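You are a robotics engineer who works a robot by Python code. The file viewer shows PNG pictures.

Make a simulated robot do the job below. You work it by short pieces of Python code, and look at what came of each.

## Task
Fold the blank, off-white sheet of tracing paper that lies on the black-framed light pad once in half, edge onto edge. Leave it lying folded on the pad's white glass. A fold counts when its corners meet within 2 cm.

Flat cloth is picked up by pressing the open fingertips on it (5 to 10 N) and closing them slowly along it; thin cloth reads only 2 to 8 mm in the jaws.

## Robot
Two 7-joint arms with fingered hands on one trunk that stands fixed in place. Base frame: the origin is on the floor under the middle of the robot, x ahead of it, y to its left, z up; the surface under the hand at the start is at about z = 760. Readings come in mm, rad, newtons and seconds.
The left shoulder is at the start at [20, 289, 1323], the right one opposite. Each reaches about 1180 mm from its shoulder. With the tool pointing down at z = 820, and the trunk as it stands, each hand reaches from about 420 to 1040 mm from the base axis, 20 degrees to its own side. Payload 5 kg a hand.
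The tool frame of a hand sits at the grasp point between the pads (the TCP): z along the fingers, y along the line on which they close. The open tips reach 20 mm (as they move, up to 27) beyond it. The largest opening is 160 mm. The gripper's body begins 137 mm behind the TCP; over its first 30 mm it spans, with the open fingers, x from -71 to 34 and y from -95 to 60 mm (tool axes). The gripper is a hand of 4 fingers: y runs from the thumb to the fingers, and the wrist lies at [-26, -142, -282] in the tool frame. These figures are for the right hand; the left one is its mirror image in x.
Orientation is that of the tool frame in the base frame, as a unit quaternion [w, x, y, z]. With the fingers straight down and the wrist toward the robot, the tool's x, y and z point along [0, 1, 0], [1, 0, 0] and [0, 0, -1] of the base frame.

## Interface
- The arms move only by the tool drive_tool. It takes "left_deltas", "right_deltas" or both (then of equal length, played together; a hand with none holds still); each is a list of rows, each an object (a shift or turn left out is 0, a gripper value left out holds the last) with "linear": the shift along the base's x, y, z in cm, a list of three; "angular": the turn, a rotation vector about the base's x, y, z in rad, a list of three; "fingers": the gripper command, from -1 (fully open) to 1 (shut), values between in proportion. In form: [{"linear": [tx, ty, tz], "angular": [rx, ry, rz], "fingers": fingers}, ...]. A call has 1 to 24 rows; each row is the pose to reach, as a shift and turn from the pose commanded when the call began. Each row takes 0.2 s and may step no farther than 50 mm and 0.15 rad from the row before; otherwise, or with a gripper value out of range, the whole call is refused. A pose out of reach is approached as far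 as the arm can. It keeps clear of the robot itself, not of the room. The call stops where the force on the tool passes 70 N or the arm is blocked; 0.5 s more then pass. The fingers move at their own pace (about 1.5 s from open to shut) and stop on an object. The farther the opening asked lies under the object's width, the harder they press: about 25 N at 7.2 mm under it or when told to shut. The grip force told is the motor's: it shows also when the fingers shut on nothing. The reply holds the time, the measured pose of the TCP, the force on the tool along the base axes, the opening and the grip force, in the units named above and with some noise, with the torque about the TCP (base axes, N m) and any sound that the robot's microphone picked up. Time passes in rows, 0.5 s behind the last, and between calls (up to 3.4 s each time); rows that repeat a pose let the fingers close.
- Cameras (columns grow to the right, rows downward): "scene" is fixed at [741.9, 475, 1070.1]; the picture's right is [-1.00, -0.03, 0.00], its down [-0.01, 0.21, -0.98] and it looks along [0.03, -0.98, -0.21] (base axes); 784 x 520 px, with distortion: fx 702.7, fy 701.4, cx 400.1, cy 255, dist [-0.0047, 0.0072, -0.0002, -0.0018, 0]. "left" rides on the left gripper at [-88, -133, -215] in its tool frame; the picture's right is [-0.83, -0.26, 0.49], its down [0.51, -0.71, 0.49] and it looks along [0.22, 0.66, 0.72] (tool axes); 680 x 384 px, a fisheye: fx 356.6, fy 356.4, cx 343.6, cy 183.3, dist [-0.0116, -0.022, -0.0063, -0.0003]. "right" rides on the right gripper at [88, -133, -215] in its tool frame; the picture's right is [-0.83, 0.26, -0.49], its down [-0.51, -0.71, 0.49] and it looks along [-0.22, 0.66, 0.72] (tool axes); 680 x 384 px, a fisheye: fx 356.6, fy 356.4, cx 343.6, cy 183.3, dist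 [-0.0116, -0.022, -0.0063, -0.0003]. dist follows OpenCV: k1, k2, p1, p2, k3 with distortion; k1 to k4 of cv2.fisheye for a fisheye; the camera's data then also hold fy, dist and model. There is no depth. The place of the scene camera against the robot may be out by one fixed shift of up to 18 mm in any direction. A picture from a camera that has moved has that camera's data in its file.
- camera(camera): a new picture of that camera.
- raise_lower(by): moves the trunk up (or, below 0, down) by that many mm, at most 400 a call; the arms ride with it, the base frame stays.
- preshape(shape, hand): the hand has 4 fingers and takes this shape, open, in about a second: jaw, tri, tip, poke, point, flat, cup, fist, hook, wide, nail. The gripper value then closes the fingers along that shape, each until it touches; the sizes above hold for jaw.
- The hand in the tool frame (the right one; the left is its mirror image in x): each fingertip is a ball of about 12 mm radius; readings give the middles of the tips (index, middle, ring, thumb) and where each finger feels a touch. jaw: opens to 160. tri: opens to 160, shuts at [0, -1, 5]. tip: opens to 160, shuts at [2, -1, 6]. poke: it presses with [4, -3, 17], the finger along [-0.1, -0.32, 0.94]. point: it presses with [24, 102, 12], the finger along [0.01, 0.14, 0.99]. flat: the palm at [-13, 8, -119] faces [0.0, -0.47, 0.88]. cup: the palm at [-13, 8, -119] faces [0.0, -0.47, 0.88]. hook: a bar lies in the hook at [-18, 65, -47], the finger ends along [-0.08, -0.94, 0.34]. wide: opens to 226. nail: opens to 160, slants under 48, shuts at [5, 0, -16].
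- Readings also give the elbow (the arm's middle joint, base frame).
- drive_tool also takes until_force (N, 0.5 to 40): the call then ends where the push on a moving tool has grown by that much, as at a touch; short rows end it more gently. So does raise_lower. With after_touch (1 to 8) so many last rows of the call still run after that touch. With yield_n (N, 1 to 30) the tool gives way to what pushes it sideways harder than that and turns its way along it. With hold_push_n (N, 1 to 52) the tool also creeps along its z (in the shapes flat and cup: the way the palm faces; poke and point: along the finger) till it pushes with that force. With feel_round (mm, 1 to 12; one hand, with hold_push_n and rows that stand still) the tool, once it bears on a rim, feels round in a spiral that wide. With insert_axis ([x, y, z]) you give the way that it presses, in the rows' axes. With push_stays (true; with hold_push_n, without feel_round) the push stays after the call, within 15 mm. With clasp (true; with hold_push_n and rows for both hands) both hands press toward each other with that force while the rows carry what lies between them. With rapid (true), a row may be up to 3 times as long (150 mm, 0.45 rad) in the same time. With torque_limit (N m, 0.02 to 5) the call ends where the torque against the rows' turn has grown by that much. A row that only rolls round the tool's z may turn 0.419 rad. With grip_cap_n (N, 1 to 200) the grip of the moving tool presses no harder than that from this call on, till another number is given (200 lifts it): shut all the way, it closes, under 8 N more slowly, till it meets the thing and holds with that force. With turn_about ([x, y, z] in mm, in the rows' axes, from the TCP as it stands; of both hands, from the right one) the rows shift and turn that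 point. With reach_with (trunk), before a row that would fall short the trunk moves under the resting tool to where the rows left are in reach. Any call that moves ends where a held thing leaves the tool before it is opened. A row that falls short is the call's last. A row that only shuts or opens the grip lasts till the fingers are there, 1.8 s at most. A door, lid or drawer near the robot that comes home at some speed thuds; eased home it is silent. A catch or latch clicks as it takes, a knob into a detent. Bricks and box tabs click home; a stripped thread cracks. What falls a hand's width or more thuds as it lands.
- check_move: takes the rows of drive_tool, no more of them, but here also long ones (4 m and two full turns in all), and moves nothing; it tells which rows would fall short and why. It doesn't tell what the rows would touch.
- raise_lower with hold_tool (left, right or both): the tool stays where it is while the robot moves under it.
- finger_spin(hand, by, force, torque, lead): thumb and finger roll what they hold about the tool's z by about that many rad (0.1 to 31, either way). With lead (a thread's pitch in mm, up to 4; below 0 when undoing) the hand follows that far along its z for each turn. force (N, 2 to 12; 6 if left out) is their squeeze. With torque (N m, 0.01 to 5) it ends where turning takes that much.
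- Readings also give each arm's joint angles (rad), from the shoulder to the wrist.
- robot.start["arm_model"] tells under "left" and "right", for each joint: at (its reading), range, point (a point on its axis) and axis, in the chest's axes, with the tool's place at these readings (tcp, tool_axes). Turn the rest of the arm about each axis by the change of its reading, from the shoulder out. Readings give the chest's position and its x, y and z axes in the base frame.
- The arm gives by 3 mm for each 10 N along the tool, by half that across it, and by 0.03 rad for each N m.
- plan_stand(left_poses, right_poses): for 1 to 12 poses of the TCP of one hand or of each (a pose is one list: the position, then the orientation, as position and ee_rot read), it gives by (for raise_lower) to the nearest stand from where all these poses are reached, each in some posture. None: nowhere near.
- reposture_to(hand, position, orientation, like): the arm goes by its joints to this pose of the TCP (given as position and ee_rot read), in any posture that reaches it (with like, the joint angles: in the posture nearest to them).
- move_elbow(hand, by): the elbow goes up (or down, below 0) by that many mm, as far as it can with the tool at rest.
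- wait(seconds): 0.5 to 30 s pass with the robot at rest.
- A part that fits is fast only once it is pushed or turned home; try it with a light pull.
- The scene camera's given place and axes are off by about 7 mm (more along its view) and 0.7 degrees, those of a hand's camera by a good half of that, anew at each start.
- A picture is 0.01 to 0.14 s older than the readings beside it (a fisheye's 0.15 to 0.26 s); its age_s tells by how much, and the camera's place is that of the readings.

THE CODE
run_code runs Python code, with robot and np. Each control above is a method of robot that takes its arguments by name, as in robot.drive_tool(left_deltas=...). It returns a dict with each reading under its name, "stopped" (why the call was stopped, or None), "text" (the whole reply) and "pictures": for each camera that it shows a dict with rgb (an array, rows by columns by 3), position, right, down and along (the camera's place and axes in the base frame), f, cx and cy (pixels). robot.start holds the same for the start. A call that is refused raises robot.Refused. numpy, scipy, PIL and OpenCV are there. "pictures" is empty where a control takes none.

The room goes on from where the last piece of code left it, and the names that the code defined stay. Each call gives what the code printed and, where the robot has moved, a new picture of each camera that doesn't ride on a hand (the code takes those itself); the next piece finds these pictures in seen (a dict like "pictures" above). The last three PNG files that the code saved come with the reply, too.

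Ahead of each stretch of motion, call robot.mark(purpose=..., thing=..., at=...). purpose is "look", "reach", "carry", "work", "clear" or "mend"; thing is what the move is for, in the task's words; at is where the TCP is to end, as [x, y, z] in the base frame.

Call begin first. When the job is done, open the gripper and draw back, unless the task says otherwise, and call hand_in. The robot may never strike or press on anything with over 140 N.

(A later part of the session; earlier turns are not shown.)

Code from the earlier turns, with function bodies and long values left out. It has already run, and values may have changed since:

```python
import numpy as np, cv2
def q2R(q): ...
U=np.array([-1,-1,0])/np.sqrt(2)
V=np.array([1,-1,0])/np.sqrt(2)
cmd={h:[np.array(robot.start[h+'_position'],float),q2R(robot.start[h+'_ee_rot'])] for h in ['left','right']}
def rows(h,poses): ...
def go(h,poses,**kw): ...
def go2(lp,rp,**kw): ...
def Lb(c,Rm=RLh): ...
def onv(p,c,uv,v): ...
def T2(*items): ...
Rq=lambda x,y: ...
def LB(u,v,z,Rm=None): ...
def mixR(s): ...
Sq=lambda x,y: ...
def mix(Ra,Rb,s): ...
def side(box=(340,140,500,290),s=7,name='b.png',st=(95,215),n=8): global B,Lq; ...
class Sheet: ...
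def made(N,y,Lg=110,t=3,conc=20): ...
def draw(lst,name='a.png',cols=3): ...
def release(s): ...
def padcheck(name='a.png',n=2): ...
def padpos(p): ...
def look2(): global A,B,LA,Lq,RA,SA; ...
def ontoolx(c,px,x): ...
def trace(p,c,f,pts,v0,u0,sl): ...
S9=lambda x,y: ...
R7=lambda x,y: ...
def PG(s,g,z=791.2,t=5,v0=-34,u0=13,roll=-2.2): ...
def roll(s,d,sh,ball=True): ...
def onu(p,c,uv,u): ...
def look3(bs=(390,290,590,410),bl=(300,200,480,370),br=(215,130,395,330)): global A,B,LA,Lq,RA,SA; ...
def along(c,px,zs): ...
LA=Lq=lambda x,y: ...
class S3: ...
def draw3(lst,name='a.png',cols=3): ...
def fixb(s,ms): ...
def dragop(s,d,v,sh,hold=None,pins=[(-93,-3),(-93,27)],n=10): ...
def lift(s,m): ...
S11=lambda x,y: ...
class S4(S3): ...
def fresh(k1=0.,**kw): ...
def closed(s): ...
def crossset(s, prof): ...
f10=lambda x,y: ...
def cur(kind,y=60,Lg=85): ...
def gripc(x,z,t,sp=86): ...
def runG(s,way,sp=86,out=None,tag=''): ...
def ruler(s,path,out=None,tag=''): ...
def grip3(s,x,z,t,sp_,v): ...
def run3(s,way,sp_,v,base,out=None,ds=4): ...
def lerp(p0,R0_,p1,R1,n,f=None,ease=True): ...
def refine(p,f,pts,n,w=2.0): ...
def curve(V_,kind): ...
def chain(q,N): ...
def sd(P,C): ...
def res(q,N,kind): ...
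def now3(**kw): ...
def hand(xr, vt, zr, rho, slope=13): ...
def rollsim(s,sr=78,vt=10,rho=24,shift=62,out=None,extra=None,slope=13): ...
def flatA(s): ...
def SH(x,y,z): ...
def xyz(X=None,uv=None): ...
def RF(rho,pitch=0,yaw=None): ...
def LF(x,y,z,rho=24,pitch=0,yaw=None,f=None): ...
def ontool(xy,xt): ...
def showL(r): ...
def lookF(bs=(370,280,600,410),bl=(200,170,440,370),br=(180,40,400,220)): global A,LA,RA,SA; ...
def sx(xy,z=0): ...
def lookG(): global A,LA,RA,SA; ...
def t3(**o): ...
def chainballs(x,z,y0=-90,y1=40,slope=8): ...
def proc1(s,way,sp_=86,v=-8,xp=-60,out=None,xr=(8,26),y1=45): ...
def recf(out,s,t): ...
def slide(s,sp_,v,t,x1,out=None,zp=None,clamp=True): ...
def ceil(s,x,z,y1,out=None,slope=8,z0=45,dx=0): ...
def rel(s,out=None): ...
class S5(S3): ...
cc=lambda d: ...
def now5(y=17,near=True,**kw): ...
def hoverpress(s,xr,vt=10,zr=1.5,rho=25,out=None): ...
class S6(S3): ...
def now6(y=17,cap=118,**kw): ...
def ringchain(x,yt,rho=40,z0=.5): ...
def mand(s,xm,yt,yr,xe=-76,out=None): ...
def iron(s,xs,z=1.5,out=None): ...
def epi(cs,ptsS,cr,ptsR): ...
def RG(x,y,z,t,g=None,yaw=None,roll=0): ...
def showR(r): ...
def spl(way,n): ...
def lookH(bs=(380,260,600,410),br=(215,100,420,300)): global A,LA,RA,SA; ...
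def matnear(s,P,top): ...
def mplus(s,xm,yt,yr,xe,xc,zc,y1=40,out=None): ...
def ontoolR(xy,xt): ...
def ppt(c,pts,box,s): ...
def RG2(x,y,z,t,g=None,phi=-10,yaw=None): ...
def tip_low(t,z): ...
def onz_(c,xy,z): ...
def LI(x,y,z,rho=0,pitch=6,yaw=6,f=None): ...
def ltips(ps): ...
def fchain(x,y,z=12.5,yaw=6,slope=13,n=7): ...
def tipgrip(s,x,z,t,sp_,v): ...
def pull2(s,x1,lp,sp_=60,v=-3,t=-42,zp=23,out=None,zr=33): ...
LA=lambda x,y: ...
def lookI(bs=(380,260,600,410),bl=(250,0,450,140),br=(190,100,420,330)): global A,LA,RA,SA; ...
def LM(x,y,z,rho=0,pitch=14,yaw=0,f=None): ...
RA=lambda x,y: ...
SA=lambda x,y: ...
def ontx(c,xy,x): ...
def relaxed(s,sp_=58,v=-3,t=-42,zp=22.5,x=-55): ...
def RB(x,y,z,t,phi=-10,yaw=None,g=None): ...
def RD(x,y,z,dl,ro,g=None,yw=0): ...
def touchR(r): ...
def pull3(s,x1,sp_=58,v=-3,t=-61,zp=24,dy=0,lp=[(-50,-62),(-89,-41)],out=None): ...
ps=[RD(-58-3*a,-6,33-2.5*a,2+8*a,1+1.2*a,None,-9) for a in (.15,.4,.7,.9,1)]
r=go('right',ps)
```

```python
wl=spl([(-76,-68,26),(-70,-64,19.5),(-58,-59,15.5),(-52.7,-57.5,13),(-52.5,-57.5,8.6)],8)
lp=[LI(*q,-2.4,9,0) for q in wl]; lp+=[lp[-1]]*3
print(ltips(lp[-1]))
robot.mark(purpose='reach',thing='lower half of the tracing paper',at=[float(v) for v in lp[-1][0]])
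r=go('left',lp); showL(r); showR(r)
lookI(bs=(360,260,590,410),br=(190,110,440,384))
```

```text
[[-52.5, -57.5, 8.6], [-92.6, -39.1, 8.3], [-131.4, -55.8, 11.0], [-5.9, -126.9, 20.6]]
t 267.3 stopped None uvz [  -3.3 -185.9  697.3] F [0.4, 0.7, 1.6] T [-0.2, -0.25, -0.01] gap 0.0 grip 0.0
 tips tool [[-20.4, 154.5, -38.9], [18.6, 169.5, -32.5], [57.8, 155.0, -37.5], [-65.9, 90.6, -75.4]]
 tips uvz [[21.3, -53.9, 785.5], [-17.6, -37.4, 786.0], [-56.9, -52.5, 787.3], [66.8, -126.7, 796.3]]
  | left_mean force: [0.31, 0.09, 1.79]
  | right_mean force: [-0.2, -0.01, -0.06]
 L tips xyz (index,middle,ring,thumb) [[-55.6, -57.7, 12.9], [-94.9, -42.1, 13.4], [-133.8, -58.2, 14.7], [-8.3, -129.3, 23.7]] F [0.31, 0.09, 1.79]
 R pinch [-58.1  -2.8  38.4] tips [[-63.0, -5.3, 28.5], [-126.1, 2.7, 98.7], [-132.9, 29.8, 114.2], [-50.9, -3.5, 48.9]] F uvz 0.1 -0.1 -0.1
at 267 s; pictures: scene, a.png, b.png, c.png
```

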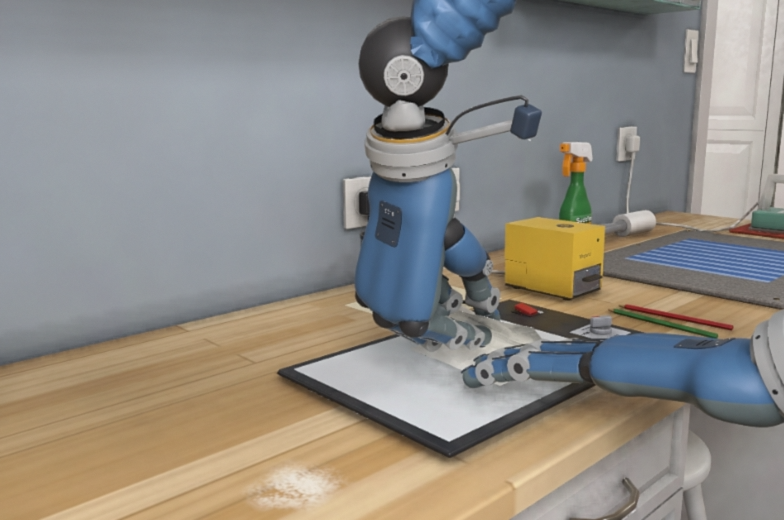

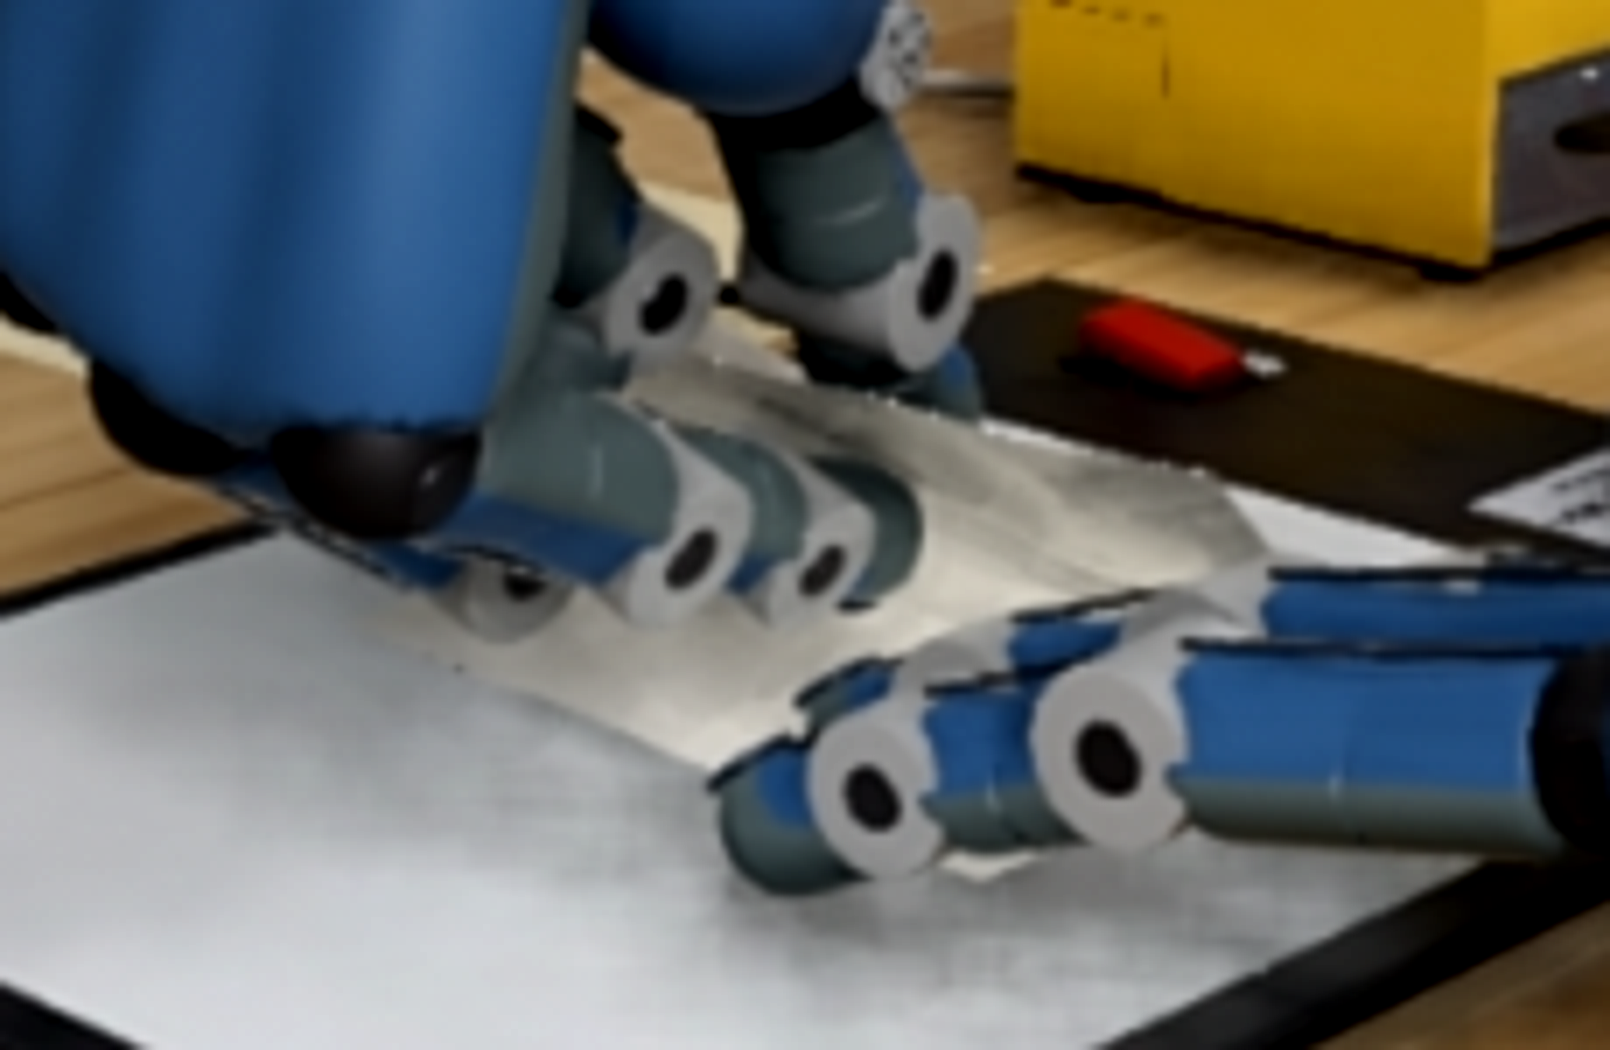

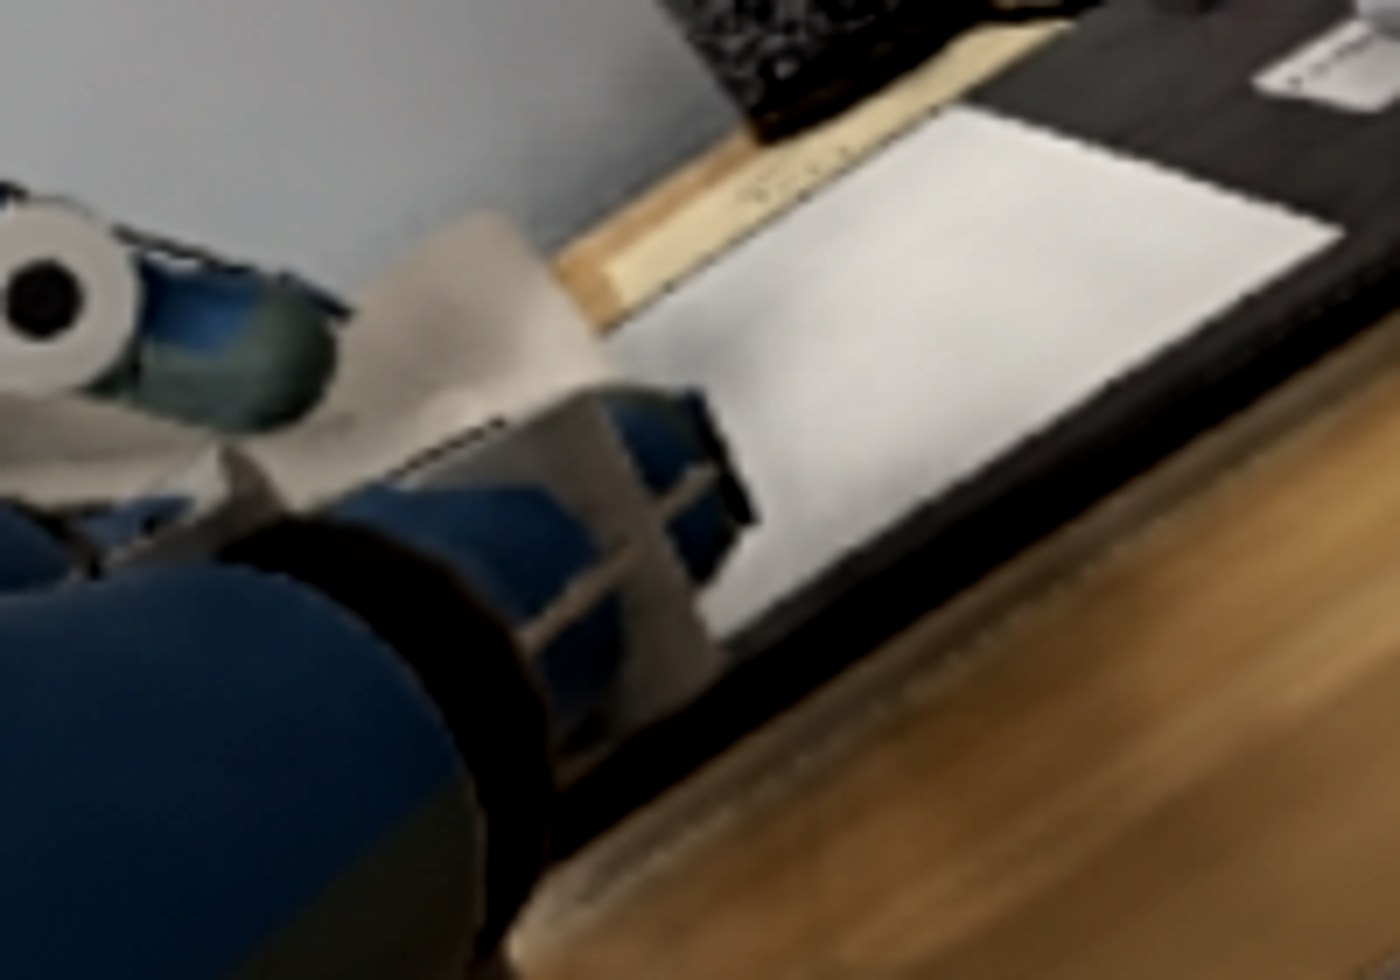

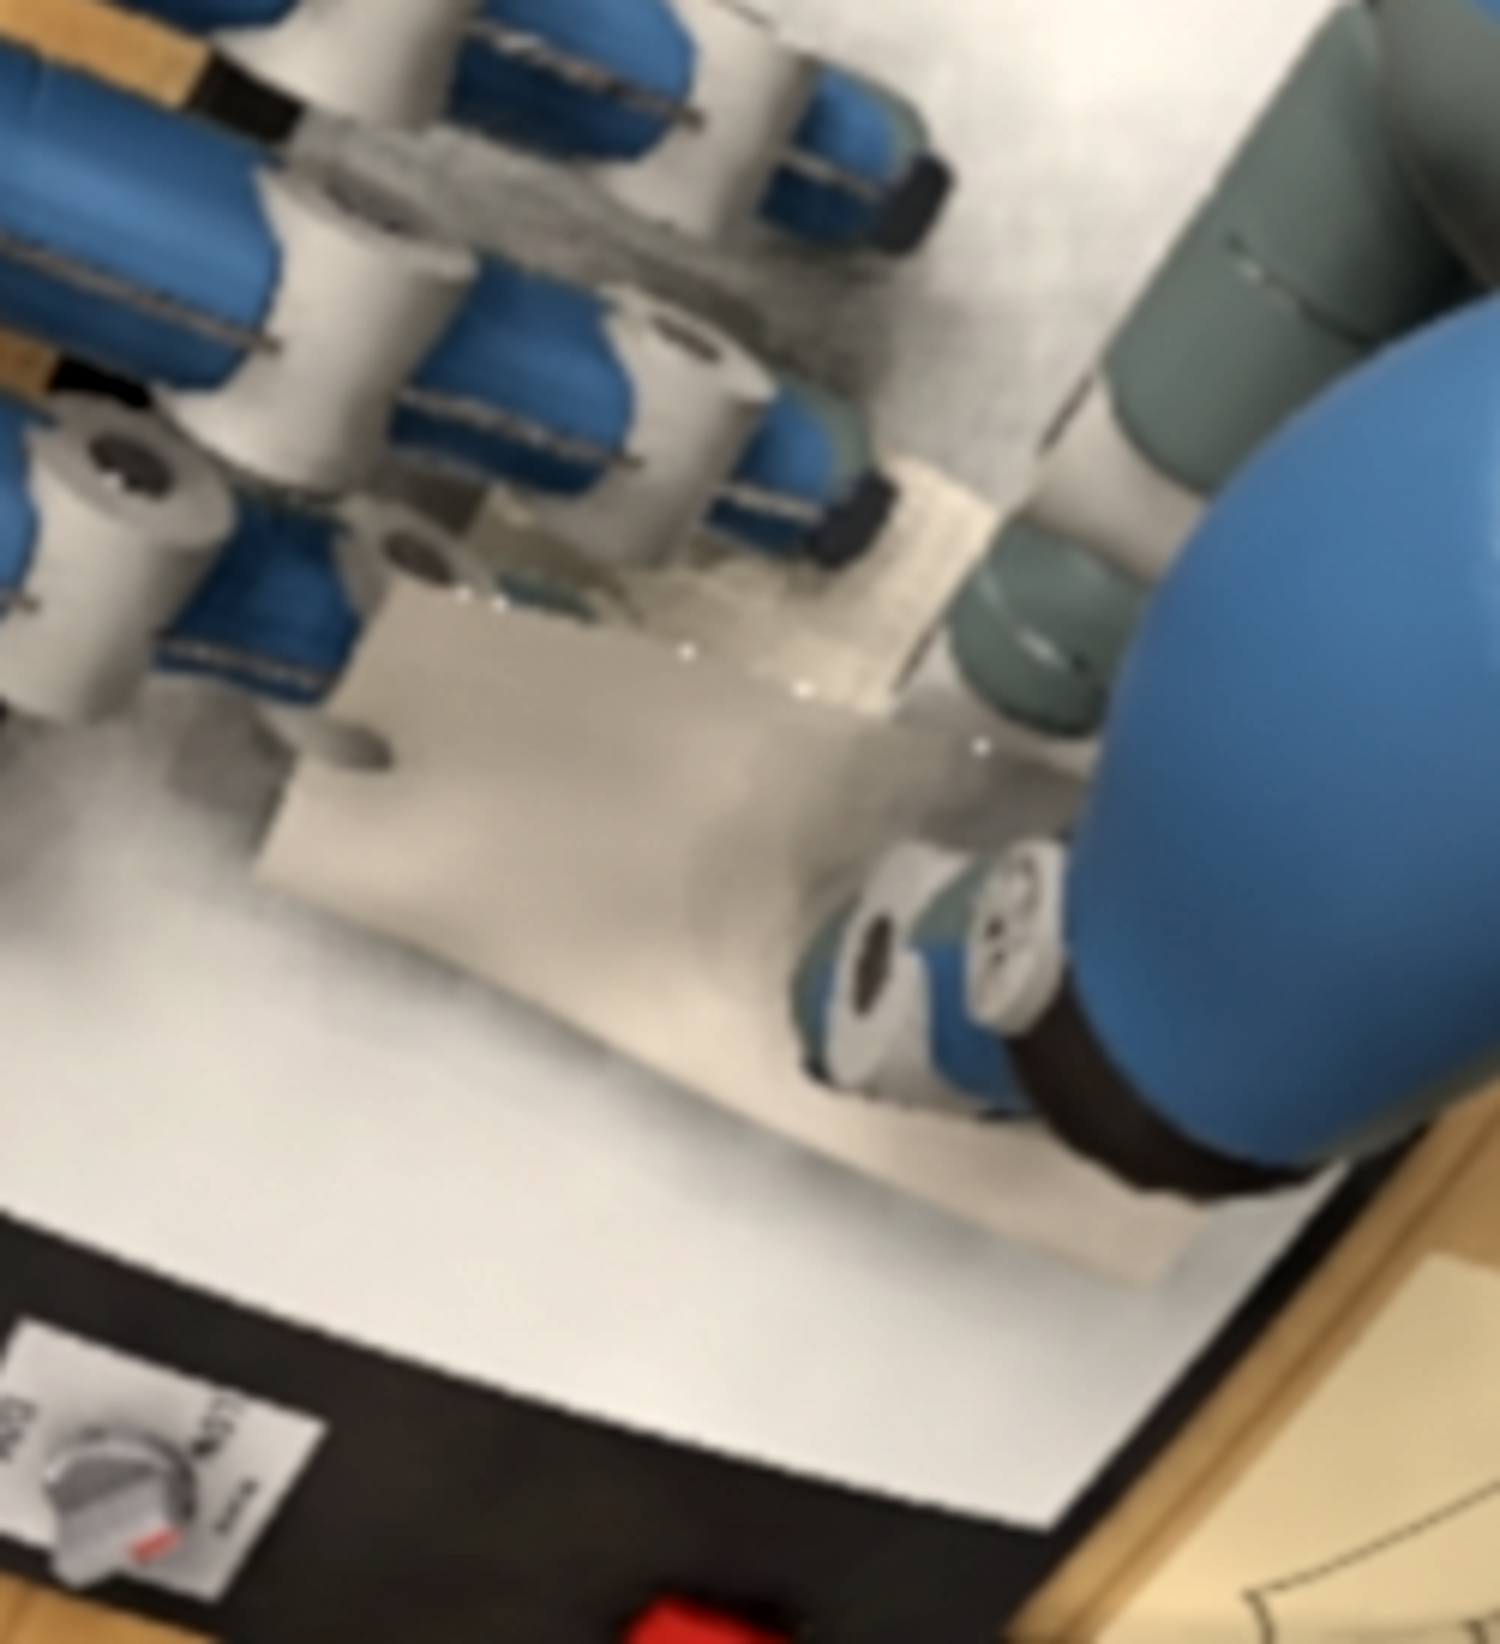

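```python
lpA=LI(-52.5,-57.5,6.6,-1.9,9,0); print(ltips(lpA))
wr=spl([(-61,-6,30.5,10,2.2),(-67,-2,24,13,3),(-73,2,18.5,16.5,3.6),(-78,5,15.5,19,4)],10)
rp=[RD(-61,-6,30.5,10,2.2,None,-9)]*3+[RD(*q,None,-9) for q in wr]; rp+=[rp[-1]]*3
lp=[LI(-52.5,-57.5,7.4,-2.1,9,0)]+[lpA]*(len(rp)-1)
print(robot.check_move(left_deltas=rows('left',lp),right_deltas=rows('right',rp))['text'])
robot.mark(purpose='work',thing='fold of the tracing paper',at=[float(v) for v in rp[-1][0]])
r=go2(lp,rp); showL(r); showR(r); print(r['right_joint angles'])
lookI(bs=(340,270,590,410),br=(190,130,440,384))
```

```text
[[-52.5, -57.5, 6.6], [-92.6, -39.2, 5.9], [-131.5, -55.9, 8.3], [-5.9, -126.8, 19.0]]
every row is in reach
left fingertips at the last pose, as now bent (base frame): [[636.0, -255.0, 780.0], [676.0, -240.0, 780.0], [692.0, -201.0, 782.0], [552.0, -236.0, 792.0]]
right fingertips at the last pose, as now bent (base frame): [[698.0, -284.0, 786.0], [755.0, -239.0, 846.0], [780.0, -252.0, 861.0], [691.0, -291.0, 808.0]]
t 272.1 stopped None uvz [  -1.1 -186.   694. ] F [0.0, -0.3, 0.2] T [-0.28, -0.19, -0.04] gap 153.7 grip 0.0
 tips tool [[-20.1, 152.7, -38.6], [18.6, 169.5, -32.5], [57.8, 155.0, -37.5], [-65.9, 90.6, -75.4]]
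 tips uvz [[22.1, -56.4, 782.7], [-16.6, -38.4, 784.0], [-55.8, -53.6, 784.8], [68.0, -127.6, 794.2]]
  | left_mean force: [-0.44, 0.83, 2.93]
  | right_mean force: [-0.14, -0.12, 0.58]
  | right_touch: [-, [-16.5, 57.0, -40.8], -, -]
t 272.1 stopped None uvz [ -2.1  10.  798.9] F [0.1, 0.4, 1.2] T [0.02, 0.0, 0.0] gap 0.0 grip 2.7
 tips tool [[3.4, 7.8, 7.0], [-15.2, -5.8, -85.1], [-45.4, -9.4, -96.4], [-1.0, -16.1, 6.1]]
 tips uvz [[0.4, 8.6, 788.3], [-74.4, 17.2, 846.1], [-82.2, 45.3, 860.3], [10.9, 8.5, 810.2]]
  | left_mean force: [-0.44, 0.83, 2.93]
  | right_mean force: [-0.14, -0.12, 0.58]
  | right_touch: [-, [-16.5, 57.0, -40.8], -, -]
 L tips xyz (index,middle,ring,thumb) [[-54.7, -60.2, 10.1], [-93.9, -43.1, 11.4], [-132.7, -59.3, 12.2], [-7.1, -130.2, 21.6]] F [-0.44, 0.83, 2.93]
 R pinch [-75.7   6.2  23.8] tips [[-78.0, 4.3, 15.7], [-153.0, 11.1, 73.5], [-161.5, 39.0, 87.7], [-67.5, 4.5, 37.6]] F uvz 0.2 -0.0 0.6
[1.564, -0.445, -0.679, 0.812, -2.784, 1.126, 2.545]
at 275 s; pictures: scene, a.png, b.png, c.png
```

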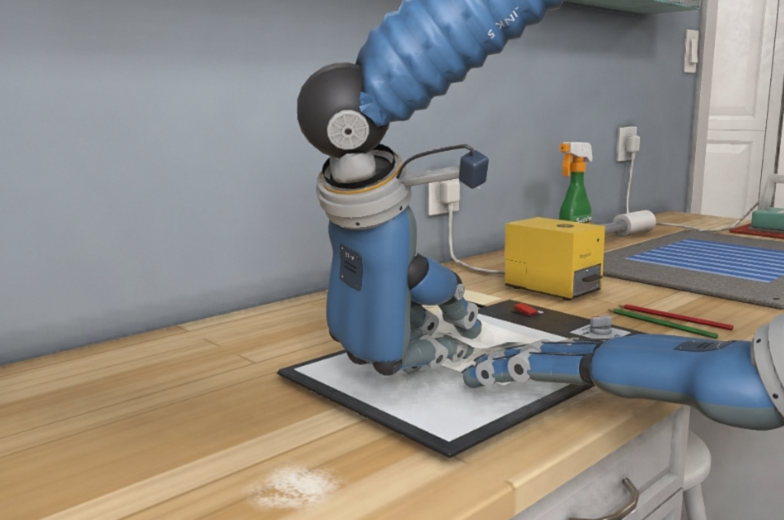

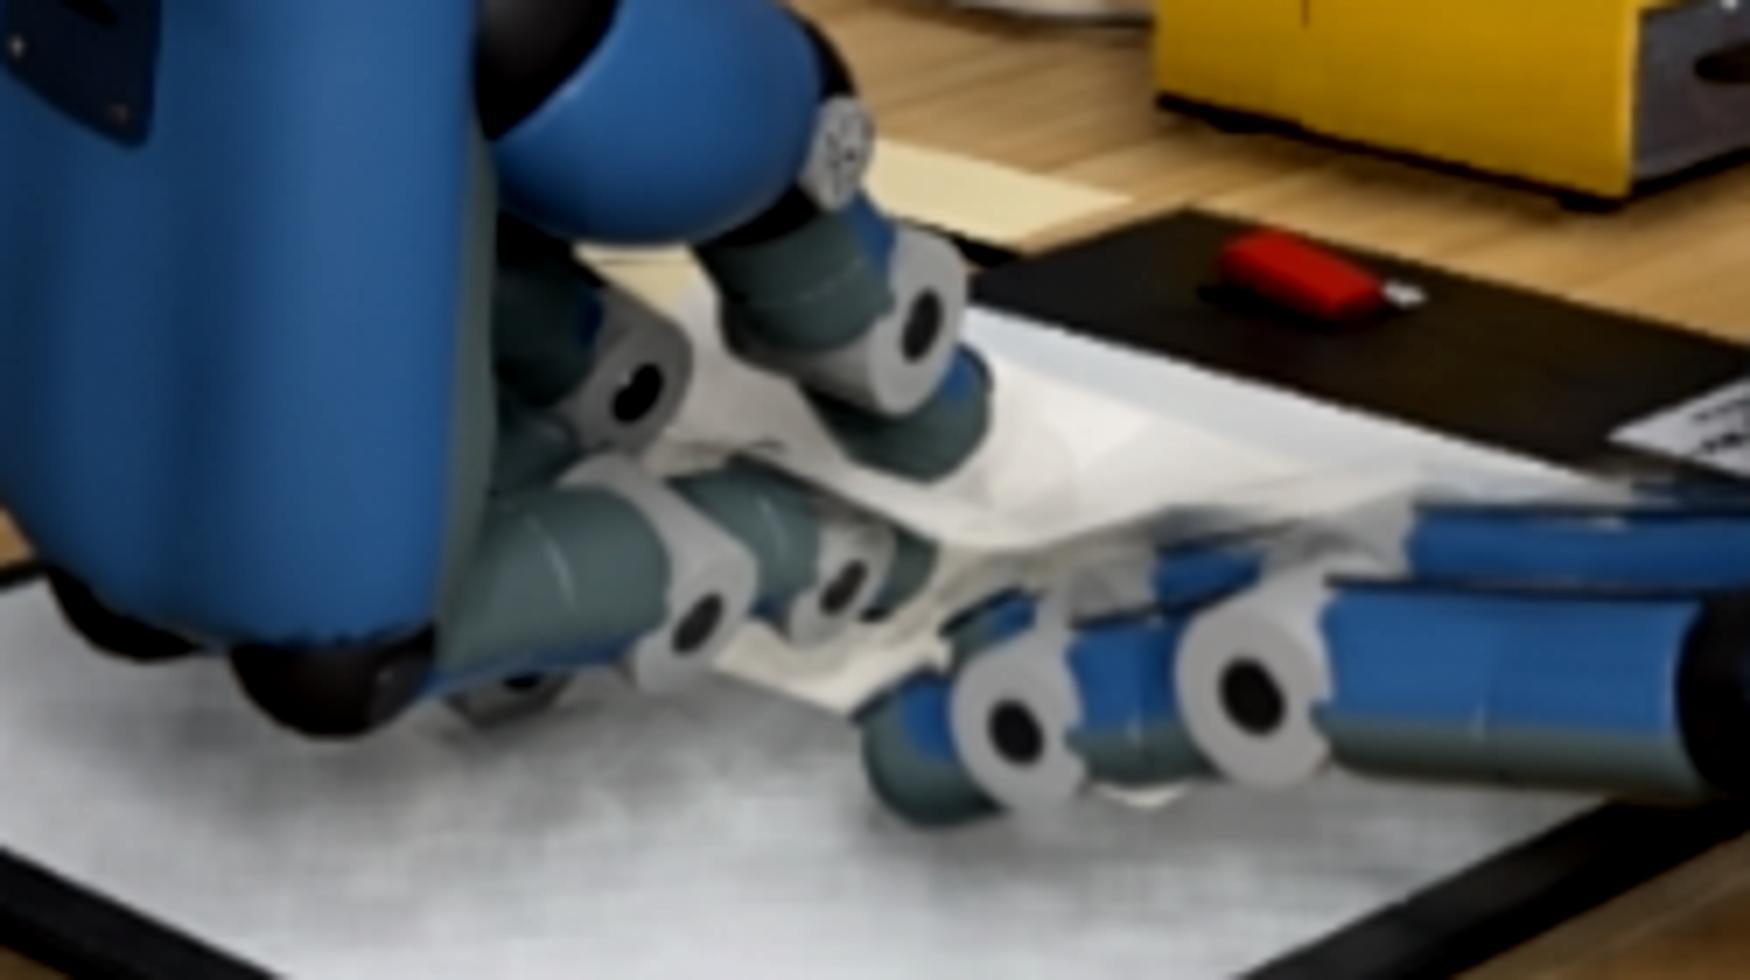

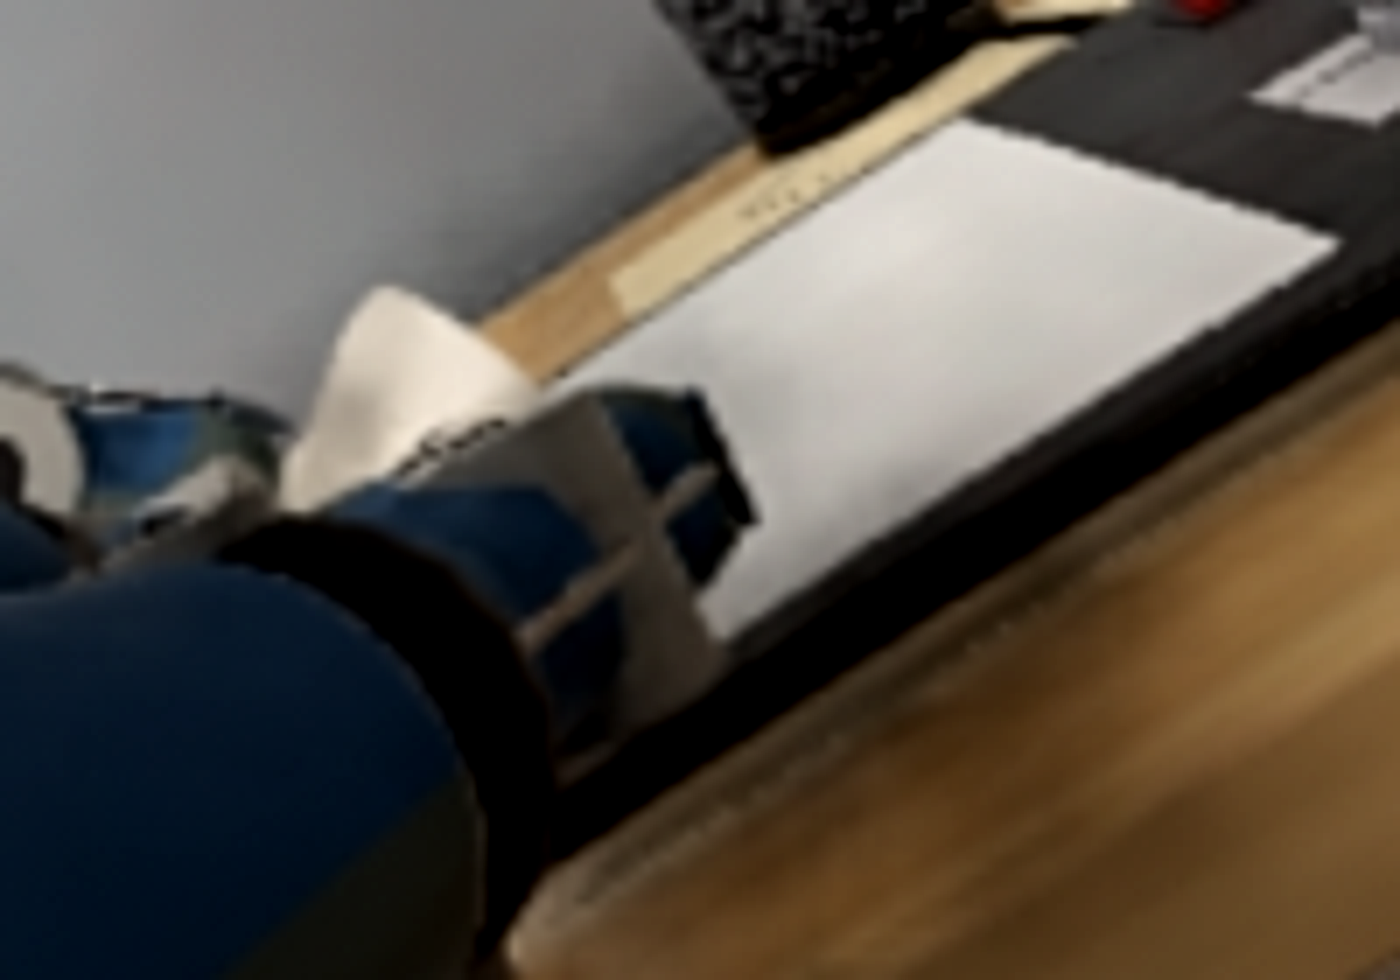

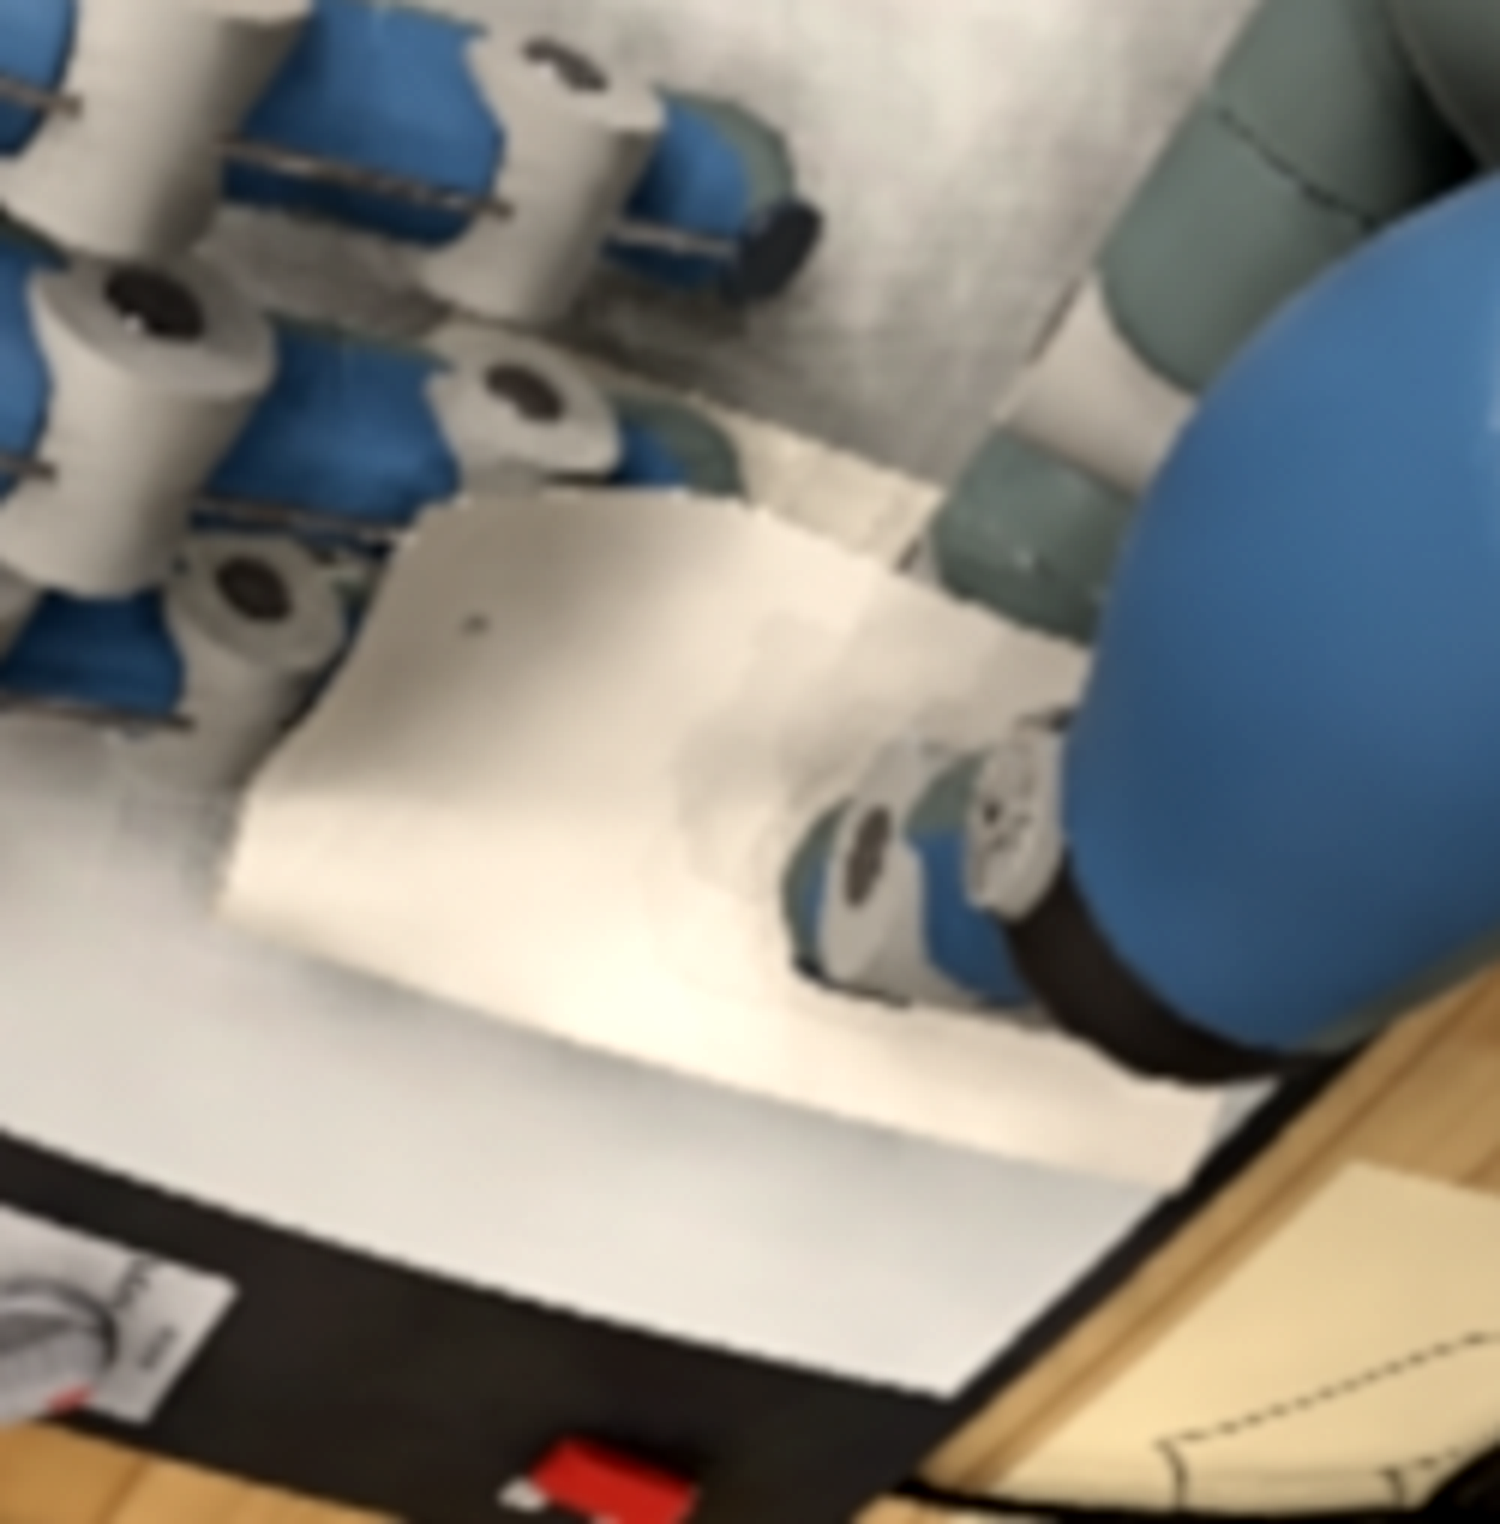

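```python
print([onz_('right',q,1.5).tolist() for q in [(560,352),(700,398),(830,448),(940,485)]],[sx(q,1.5).tolist() for q in [(715,670),(845,714)]],'near',sx((1150,808),2))
print('fold top'); epi('scene',[(990,372),(1100,402),(1200,430),(1320,465)],'right',[(218,915),(400,985),(580,1042),(760,1092),(950,1140),(1180,1192)])
print('flap edge'); epi('scene',[(1170,508),(1080,537),(1000,548),(920,525),(830,490),(740,452)],'right',[(430,510),(560,490),(690,493),(770,512),(900,568),(1000,610),(1080,645)])
p=np.array(r['right_position']); Rm=q2R(r['right_ee_rot']); e=(Rm*cmd['right'][1].inv()).as_rotvec(); print('err rot uvz deg',np.degrees([e@U,e@V,e[2]]).round(2)); touchR(r)
T=np.array(r['right_fingertips']); print('nail',xyz(p+Rm.apply(T[0]+[4.2,5.75,14.1])))
```

```text
[[-100.7, -57.1, 1.5], [-103.3, -38.6, 1.5], [-104.7, -20.3, 1.5], [-106.7, -4.4, 1.5]] [[-108.1, 11.6, 1.5], [-106.9, -15.6, 1.5]] near [-102.2  -73.     2. ]
fold top
(218, 915) []
(400, 985) [[-17.0, -37.6, 27.1]]
(580, 1042) [[-18.4, -10.9, 27.6]]
(760, 1092) [[-20.2, 17.2, 28.0]]
(950, 1140) []
(1180, 1192) []
flap edge
(430, 510) [[-101.1, -73.8, 49.0]]
(560, 490) [[-105.8, -61.1, 42.5]]
(690, 493) [[-109.8, -47.3, 38.2]]
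(770, 512) [[-112.2, -38.7, 39.1]]
(900, 568) [[-113.1, -22.6, 40.2]]
(1000, 610) [[-114.1, -9.9, 41.5]]
(1080, 645) []
err rot uvz deg [-0.38 -0.38  0.06]
[None, [-16.5, 57.0, -40.8], None, None]
 touch at [-143.4   27.5   -1. ]
nail [-68.2   2.5   3.4]
at 275 s; pictures: none, as the robot has not moved
```

```python
lpB=LI(-52.5,-58,5.4,-1.8,11,0); print(ltips(lpB))
lp=[LI(-52.5,-57.8,6.0,-1.85,10,0)]+[lpB]*4
r=go('left',lp); showL(r)
Fz=r['left_mean force'][2]
if Fz<4.0:
    lpB=LI(-52.5,-58,4.4,-1.8,11,0); r=go('left',[lpB]*4); showL(r)
wr=spl([(-78,5,15.5,19,4),(-89,4.5,16,18.5,4)],6)
rp=[RD(*q,None,-9) for q in wr]; rp+=[rp[-1]]*3
r=go('right',rp); showL(r); showR(r); print(r['right_joint angles'])
lookI(bs=(340,270,590,410),br=(190,130,440,384))
```

```text
[[-52.5, -58.0, 5.4], [-92.6, -39.7, 4.0], [-131.5, -56.4, 6.9], [-5.9, -126.9, 20.3]]
t 276.3 stopped None uvz [  -2.  -186.7  698.9] F [1.5, -3.1, 5.7] T [-0.28, -0.42, -0.05] gap 0.0 grip 0.1
 tips tool [[-20.7, 153.9, -38.4], [18.3, 169.2, -32.2], [57.8, 155.0, -37.5], [-65.9, 90.6, -75.4]]
 tips uvz [[21.9, -53.0, 783.4], [-17.0, -36.3, 783.5], [-56.5, -51.2, 785.2], [67.1, -125.0, 797.2]]
  | left_mean force: [1.21, -1.31, 4.16]
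  | left_touch: [-, [18.0, 165.9, -20.9], -, -]
  | right_mean force: [-0.31, 0.01, 1.55]
  | right_touch: [-, [-17.3, 57.6, -40.4], -, -]
 L tips xyz (index,middle,ring,thumb) [[-55.0, -56.8, 10.8], [-94.3, -41.0, 10.9], [-133.5, -56.9, 12.6], [-8.1, -127.6, 24.6]] F [1.21, -1.31, 4.16]
t 279.5 stopped None uvz [-11.6  12.3 799.7] F [-0.6, 0.4, -0.2] T [0.03, -0.02, 0.01] gap 0.0 grip 3.2
 tips tool [[4.0, 9.0, 7.4], [-14.3, -5.0, -83.7], [-45.5, -10.4, -97.1], [-1.0, -14.4, 5.6]]
 tips uvz [[-9.3, 10.6, 787.7], [-82.9, 19.2, 845.5], [-91.7, 47.8, 862.5], [0.1, 11.1, 809.8]]
  | left_mean force: [0.77, -1.16, 5.88]
  | left_touch: [-, [17.9, 164.9, -18.4], -, -]
  | right_mean force: [-0.43, 0.18, 0.55]
 L tips xyz (index,middle,ring,thumb) [[-54.1, -58.9, 13.4], [-93.5, -42.6, 12.7], [-132.6, -59.1, 15.0], [-7.1, -129.9, 26.6]] F [0.77, -1.16, 5.88]
 R pinch [-85.2   8.2  24.6] tips [[-87.8, 6.1, 15.1], [-161.6, 12.9, 72.9], [-171.1, 41.2, 89.9], [-78.4, 6.8, 37.2]] F uvz 0.2 -0.4 0.6
[1.538, -0.447, -0.731, 0.761, -2.738, 1.166, 2.541]
at 280 s; pictures: scene, a.png, b.png, c.png
```

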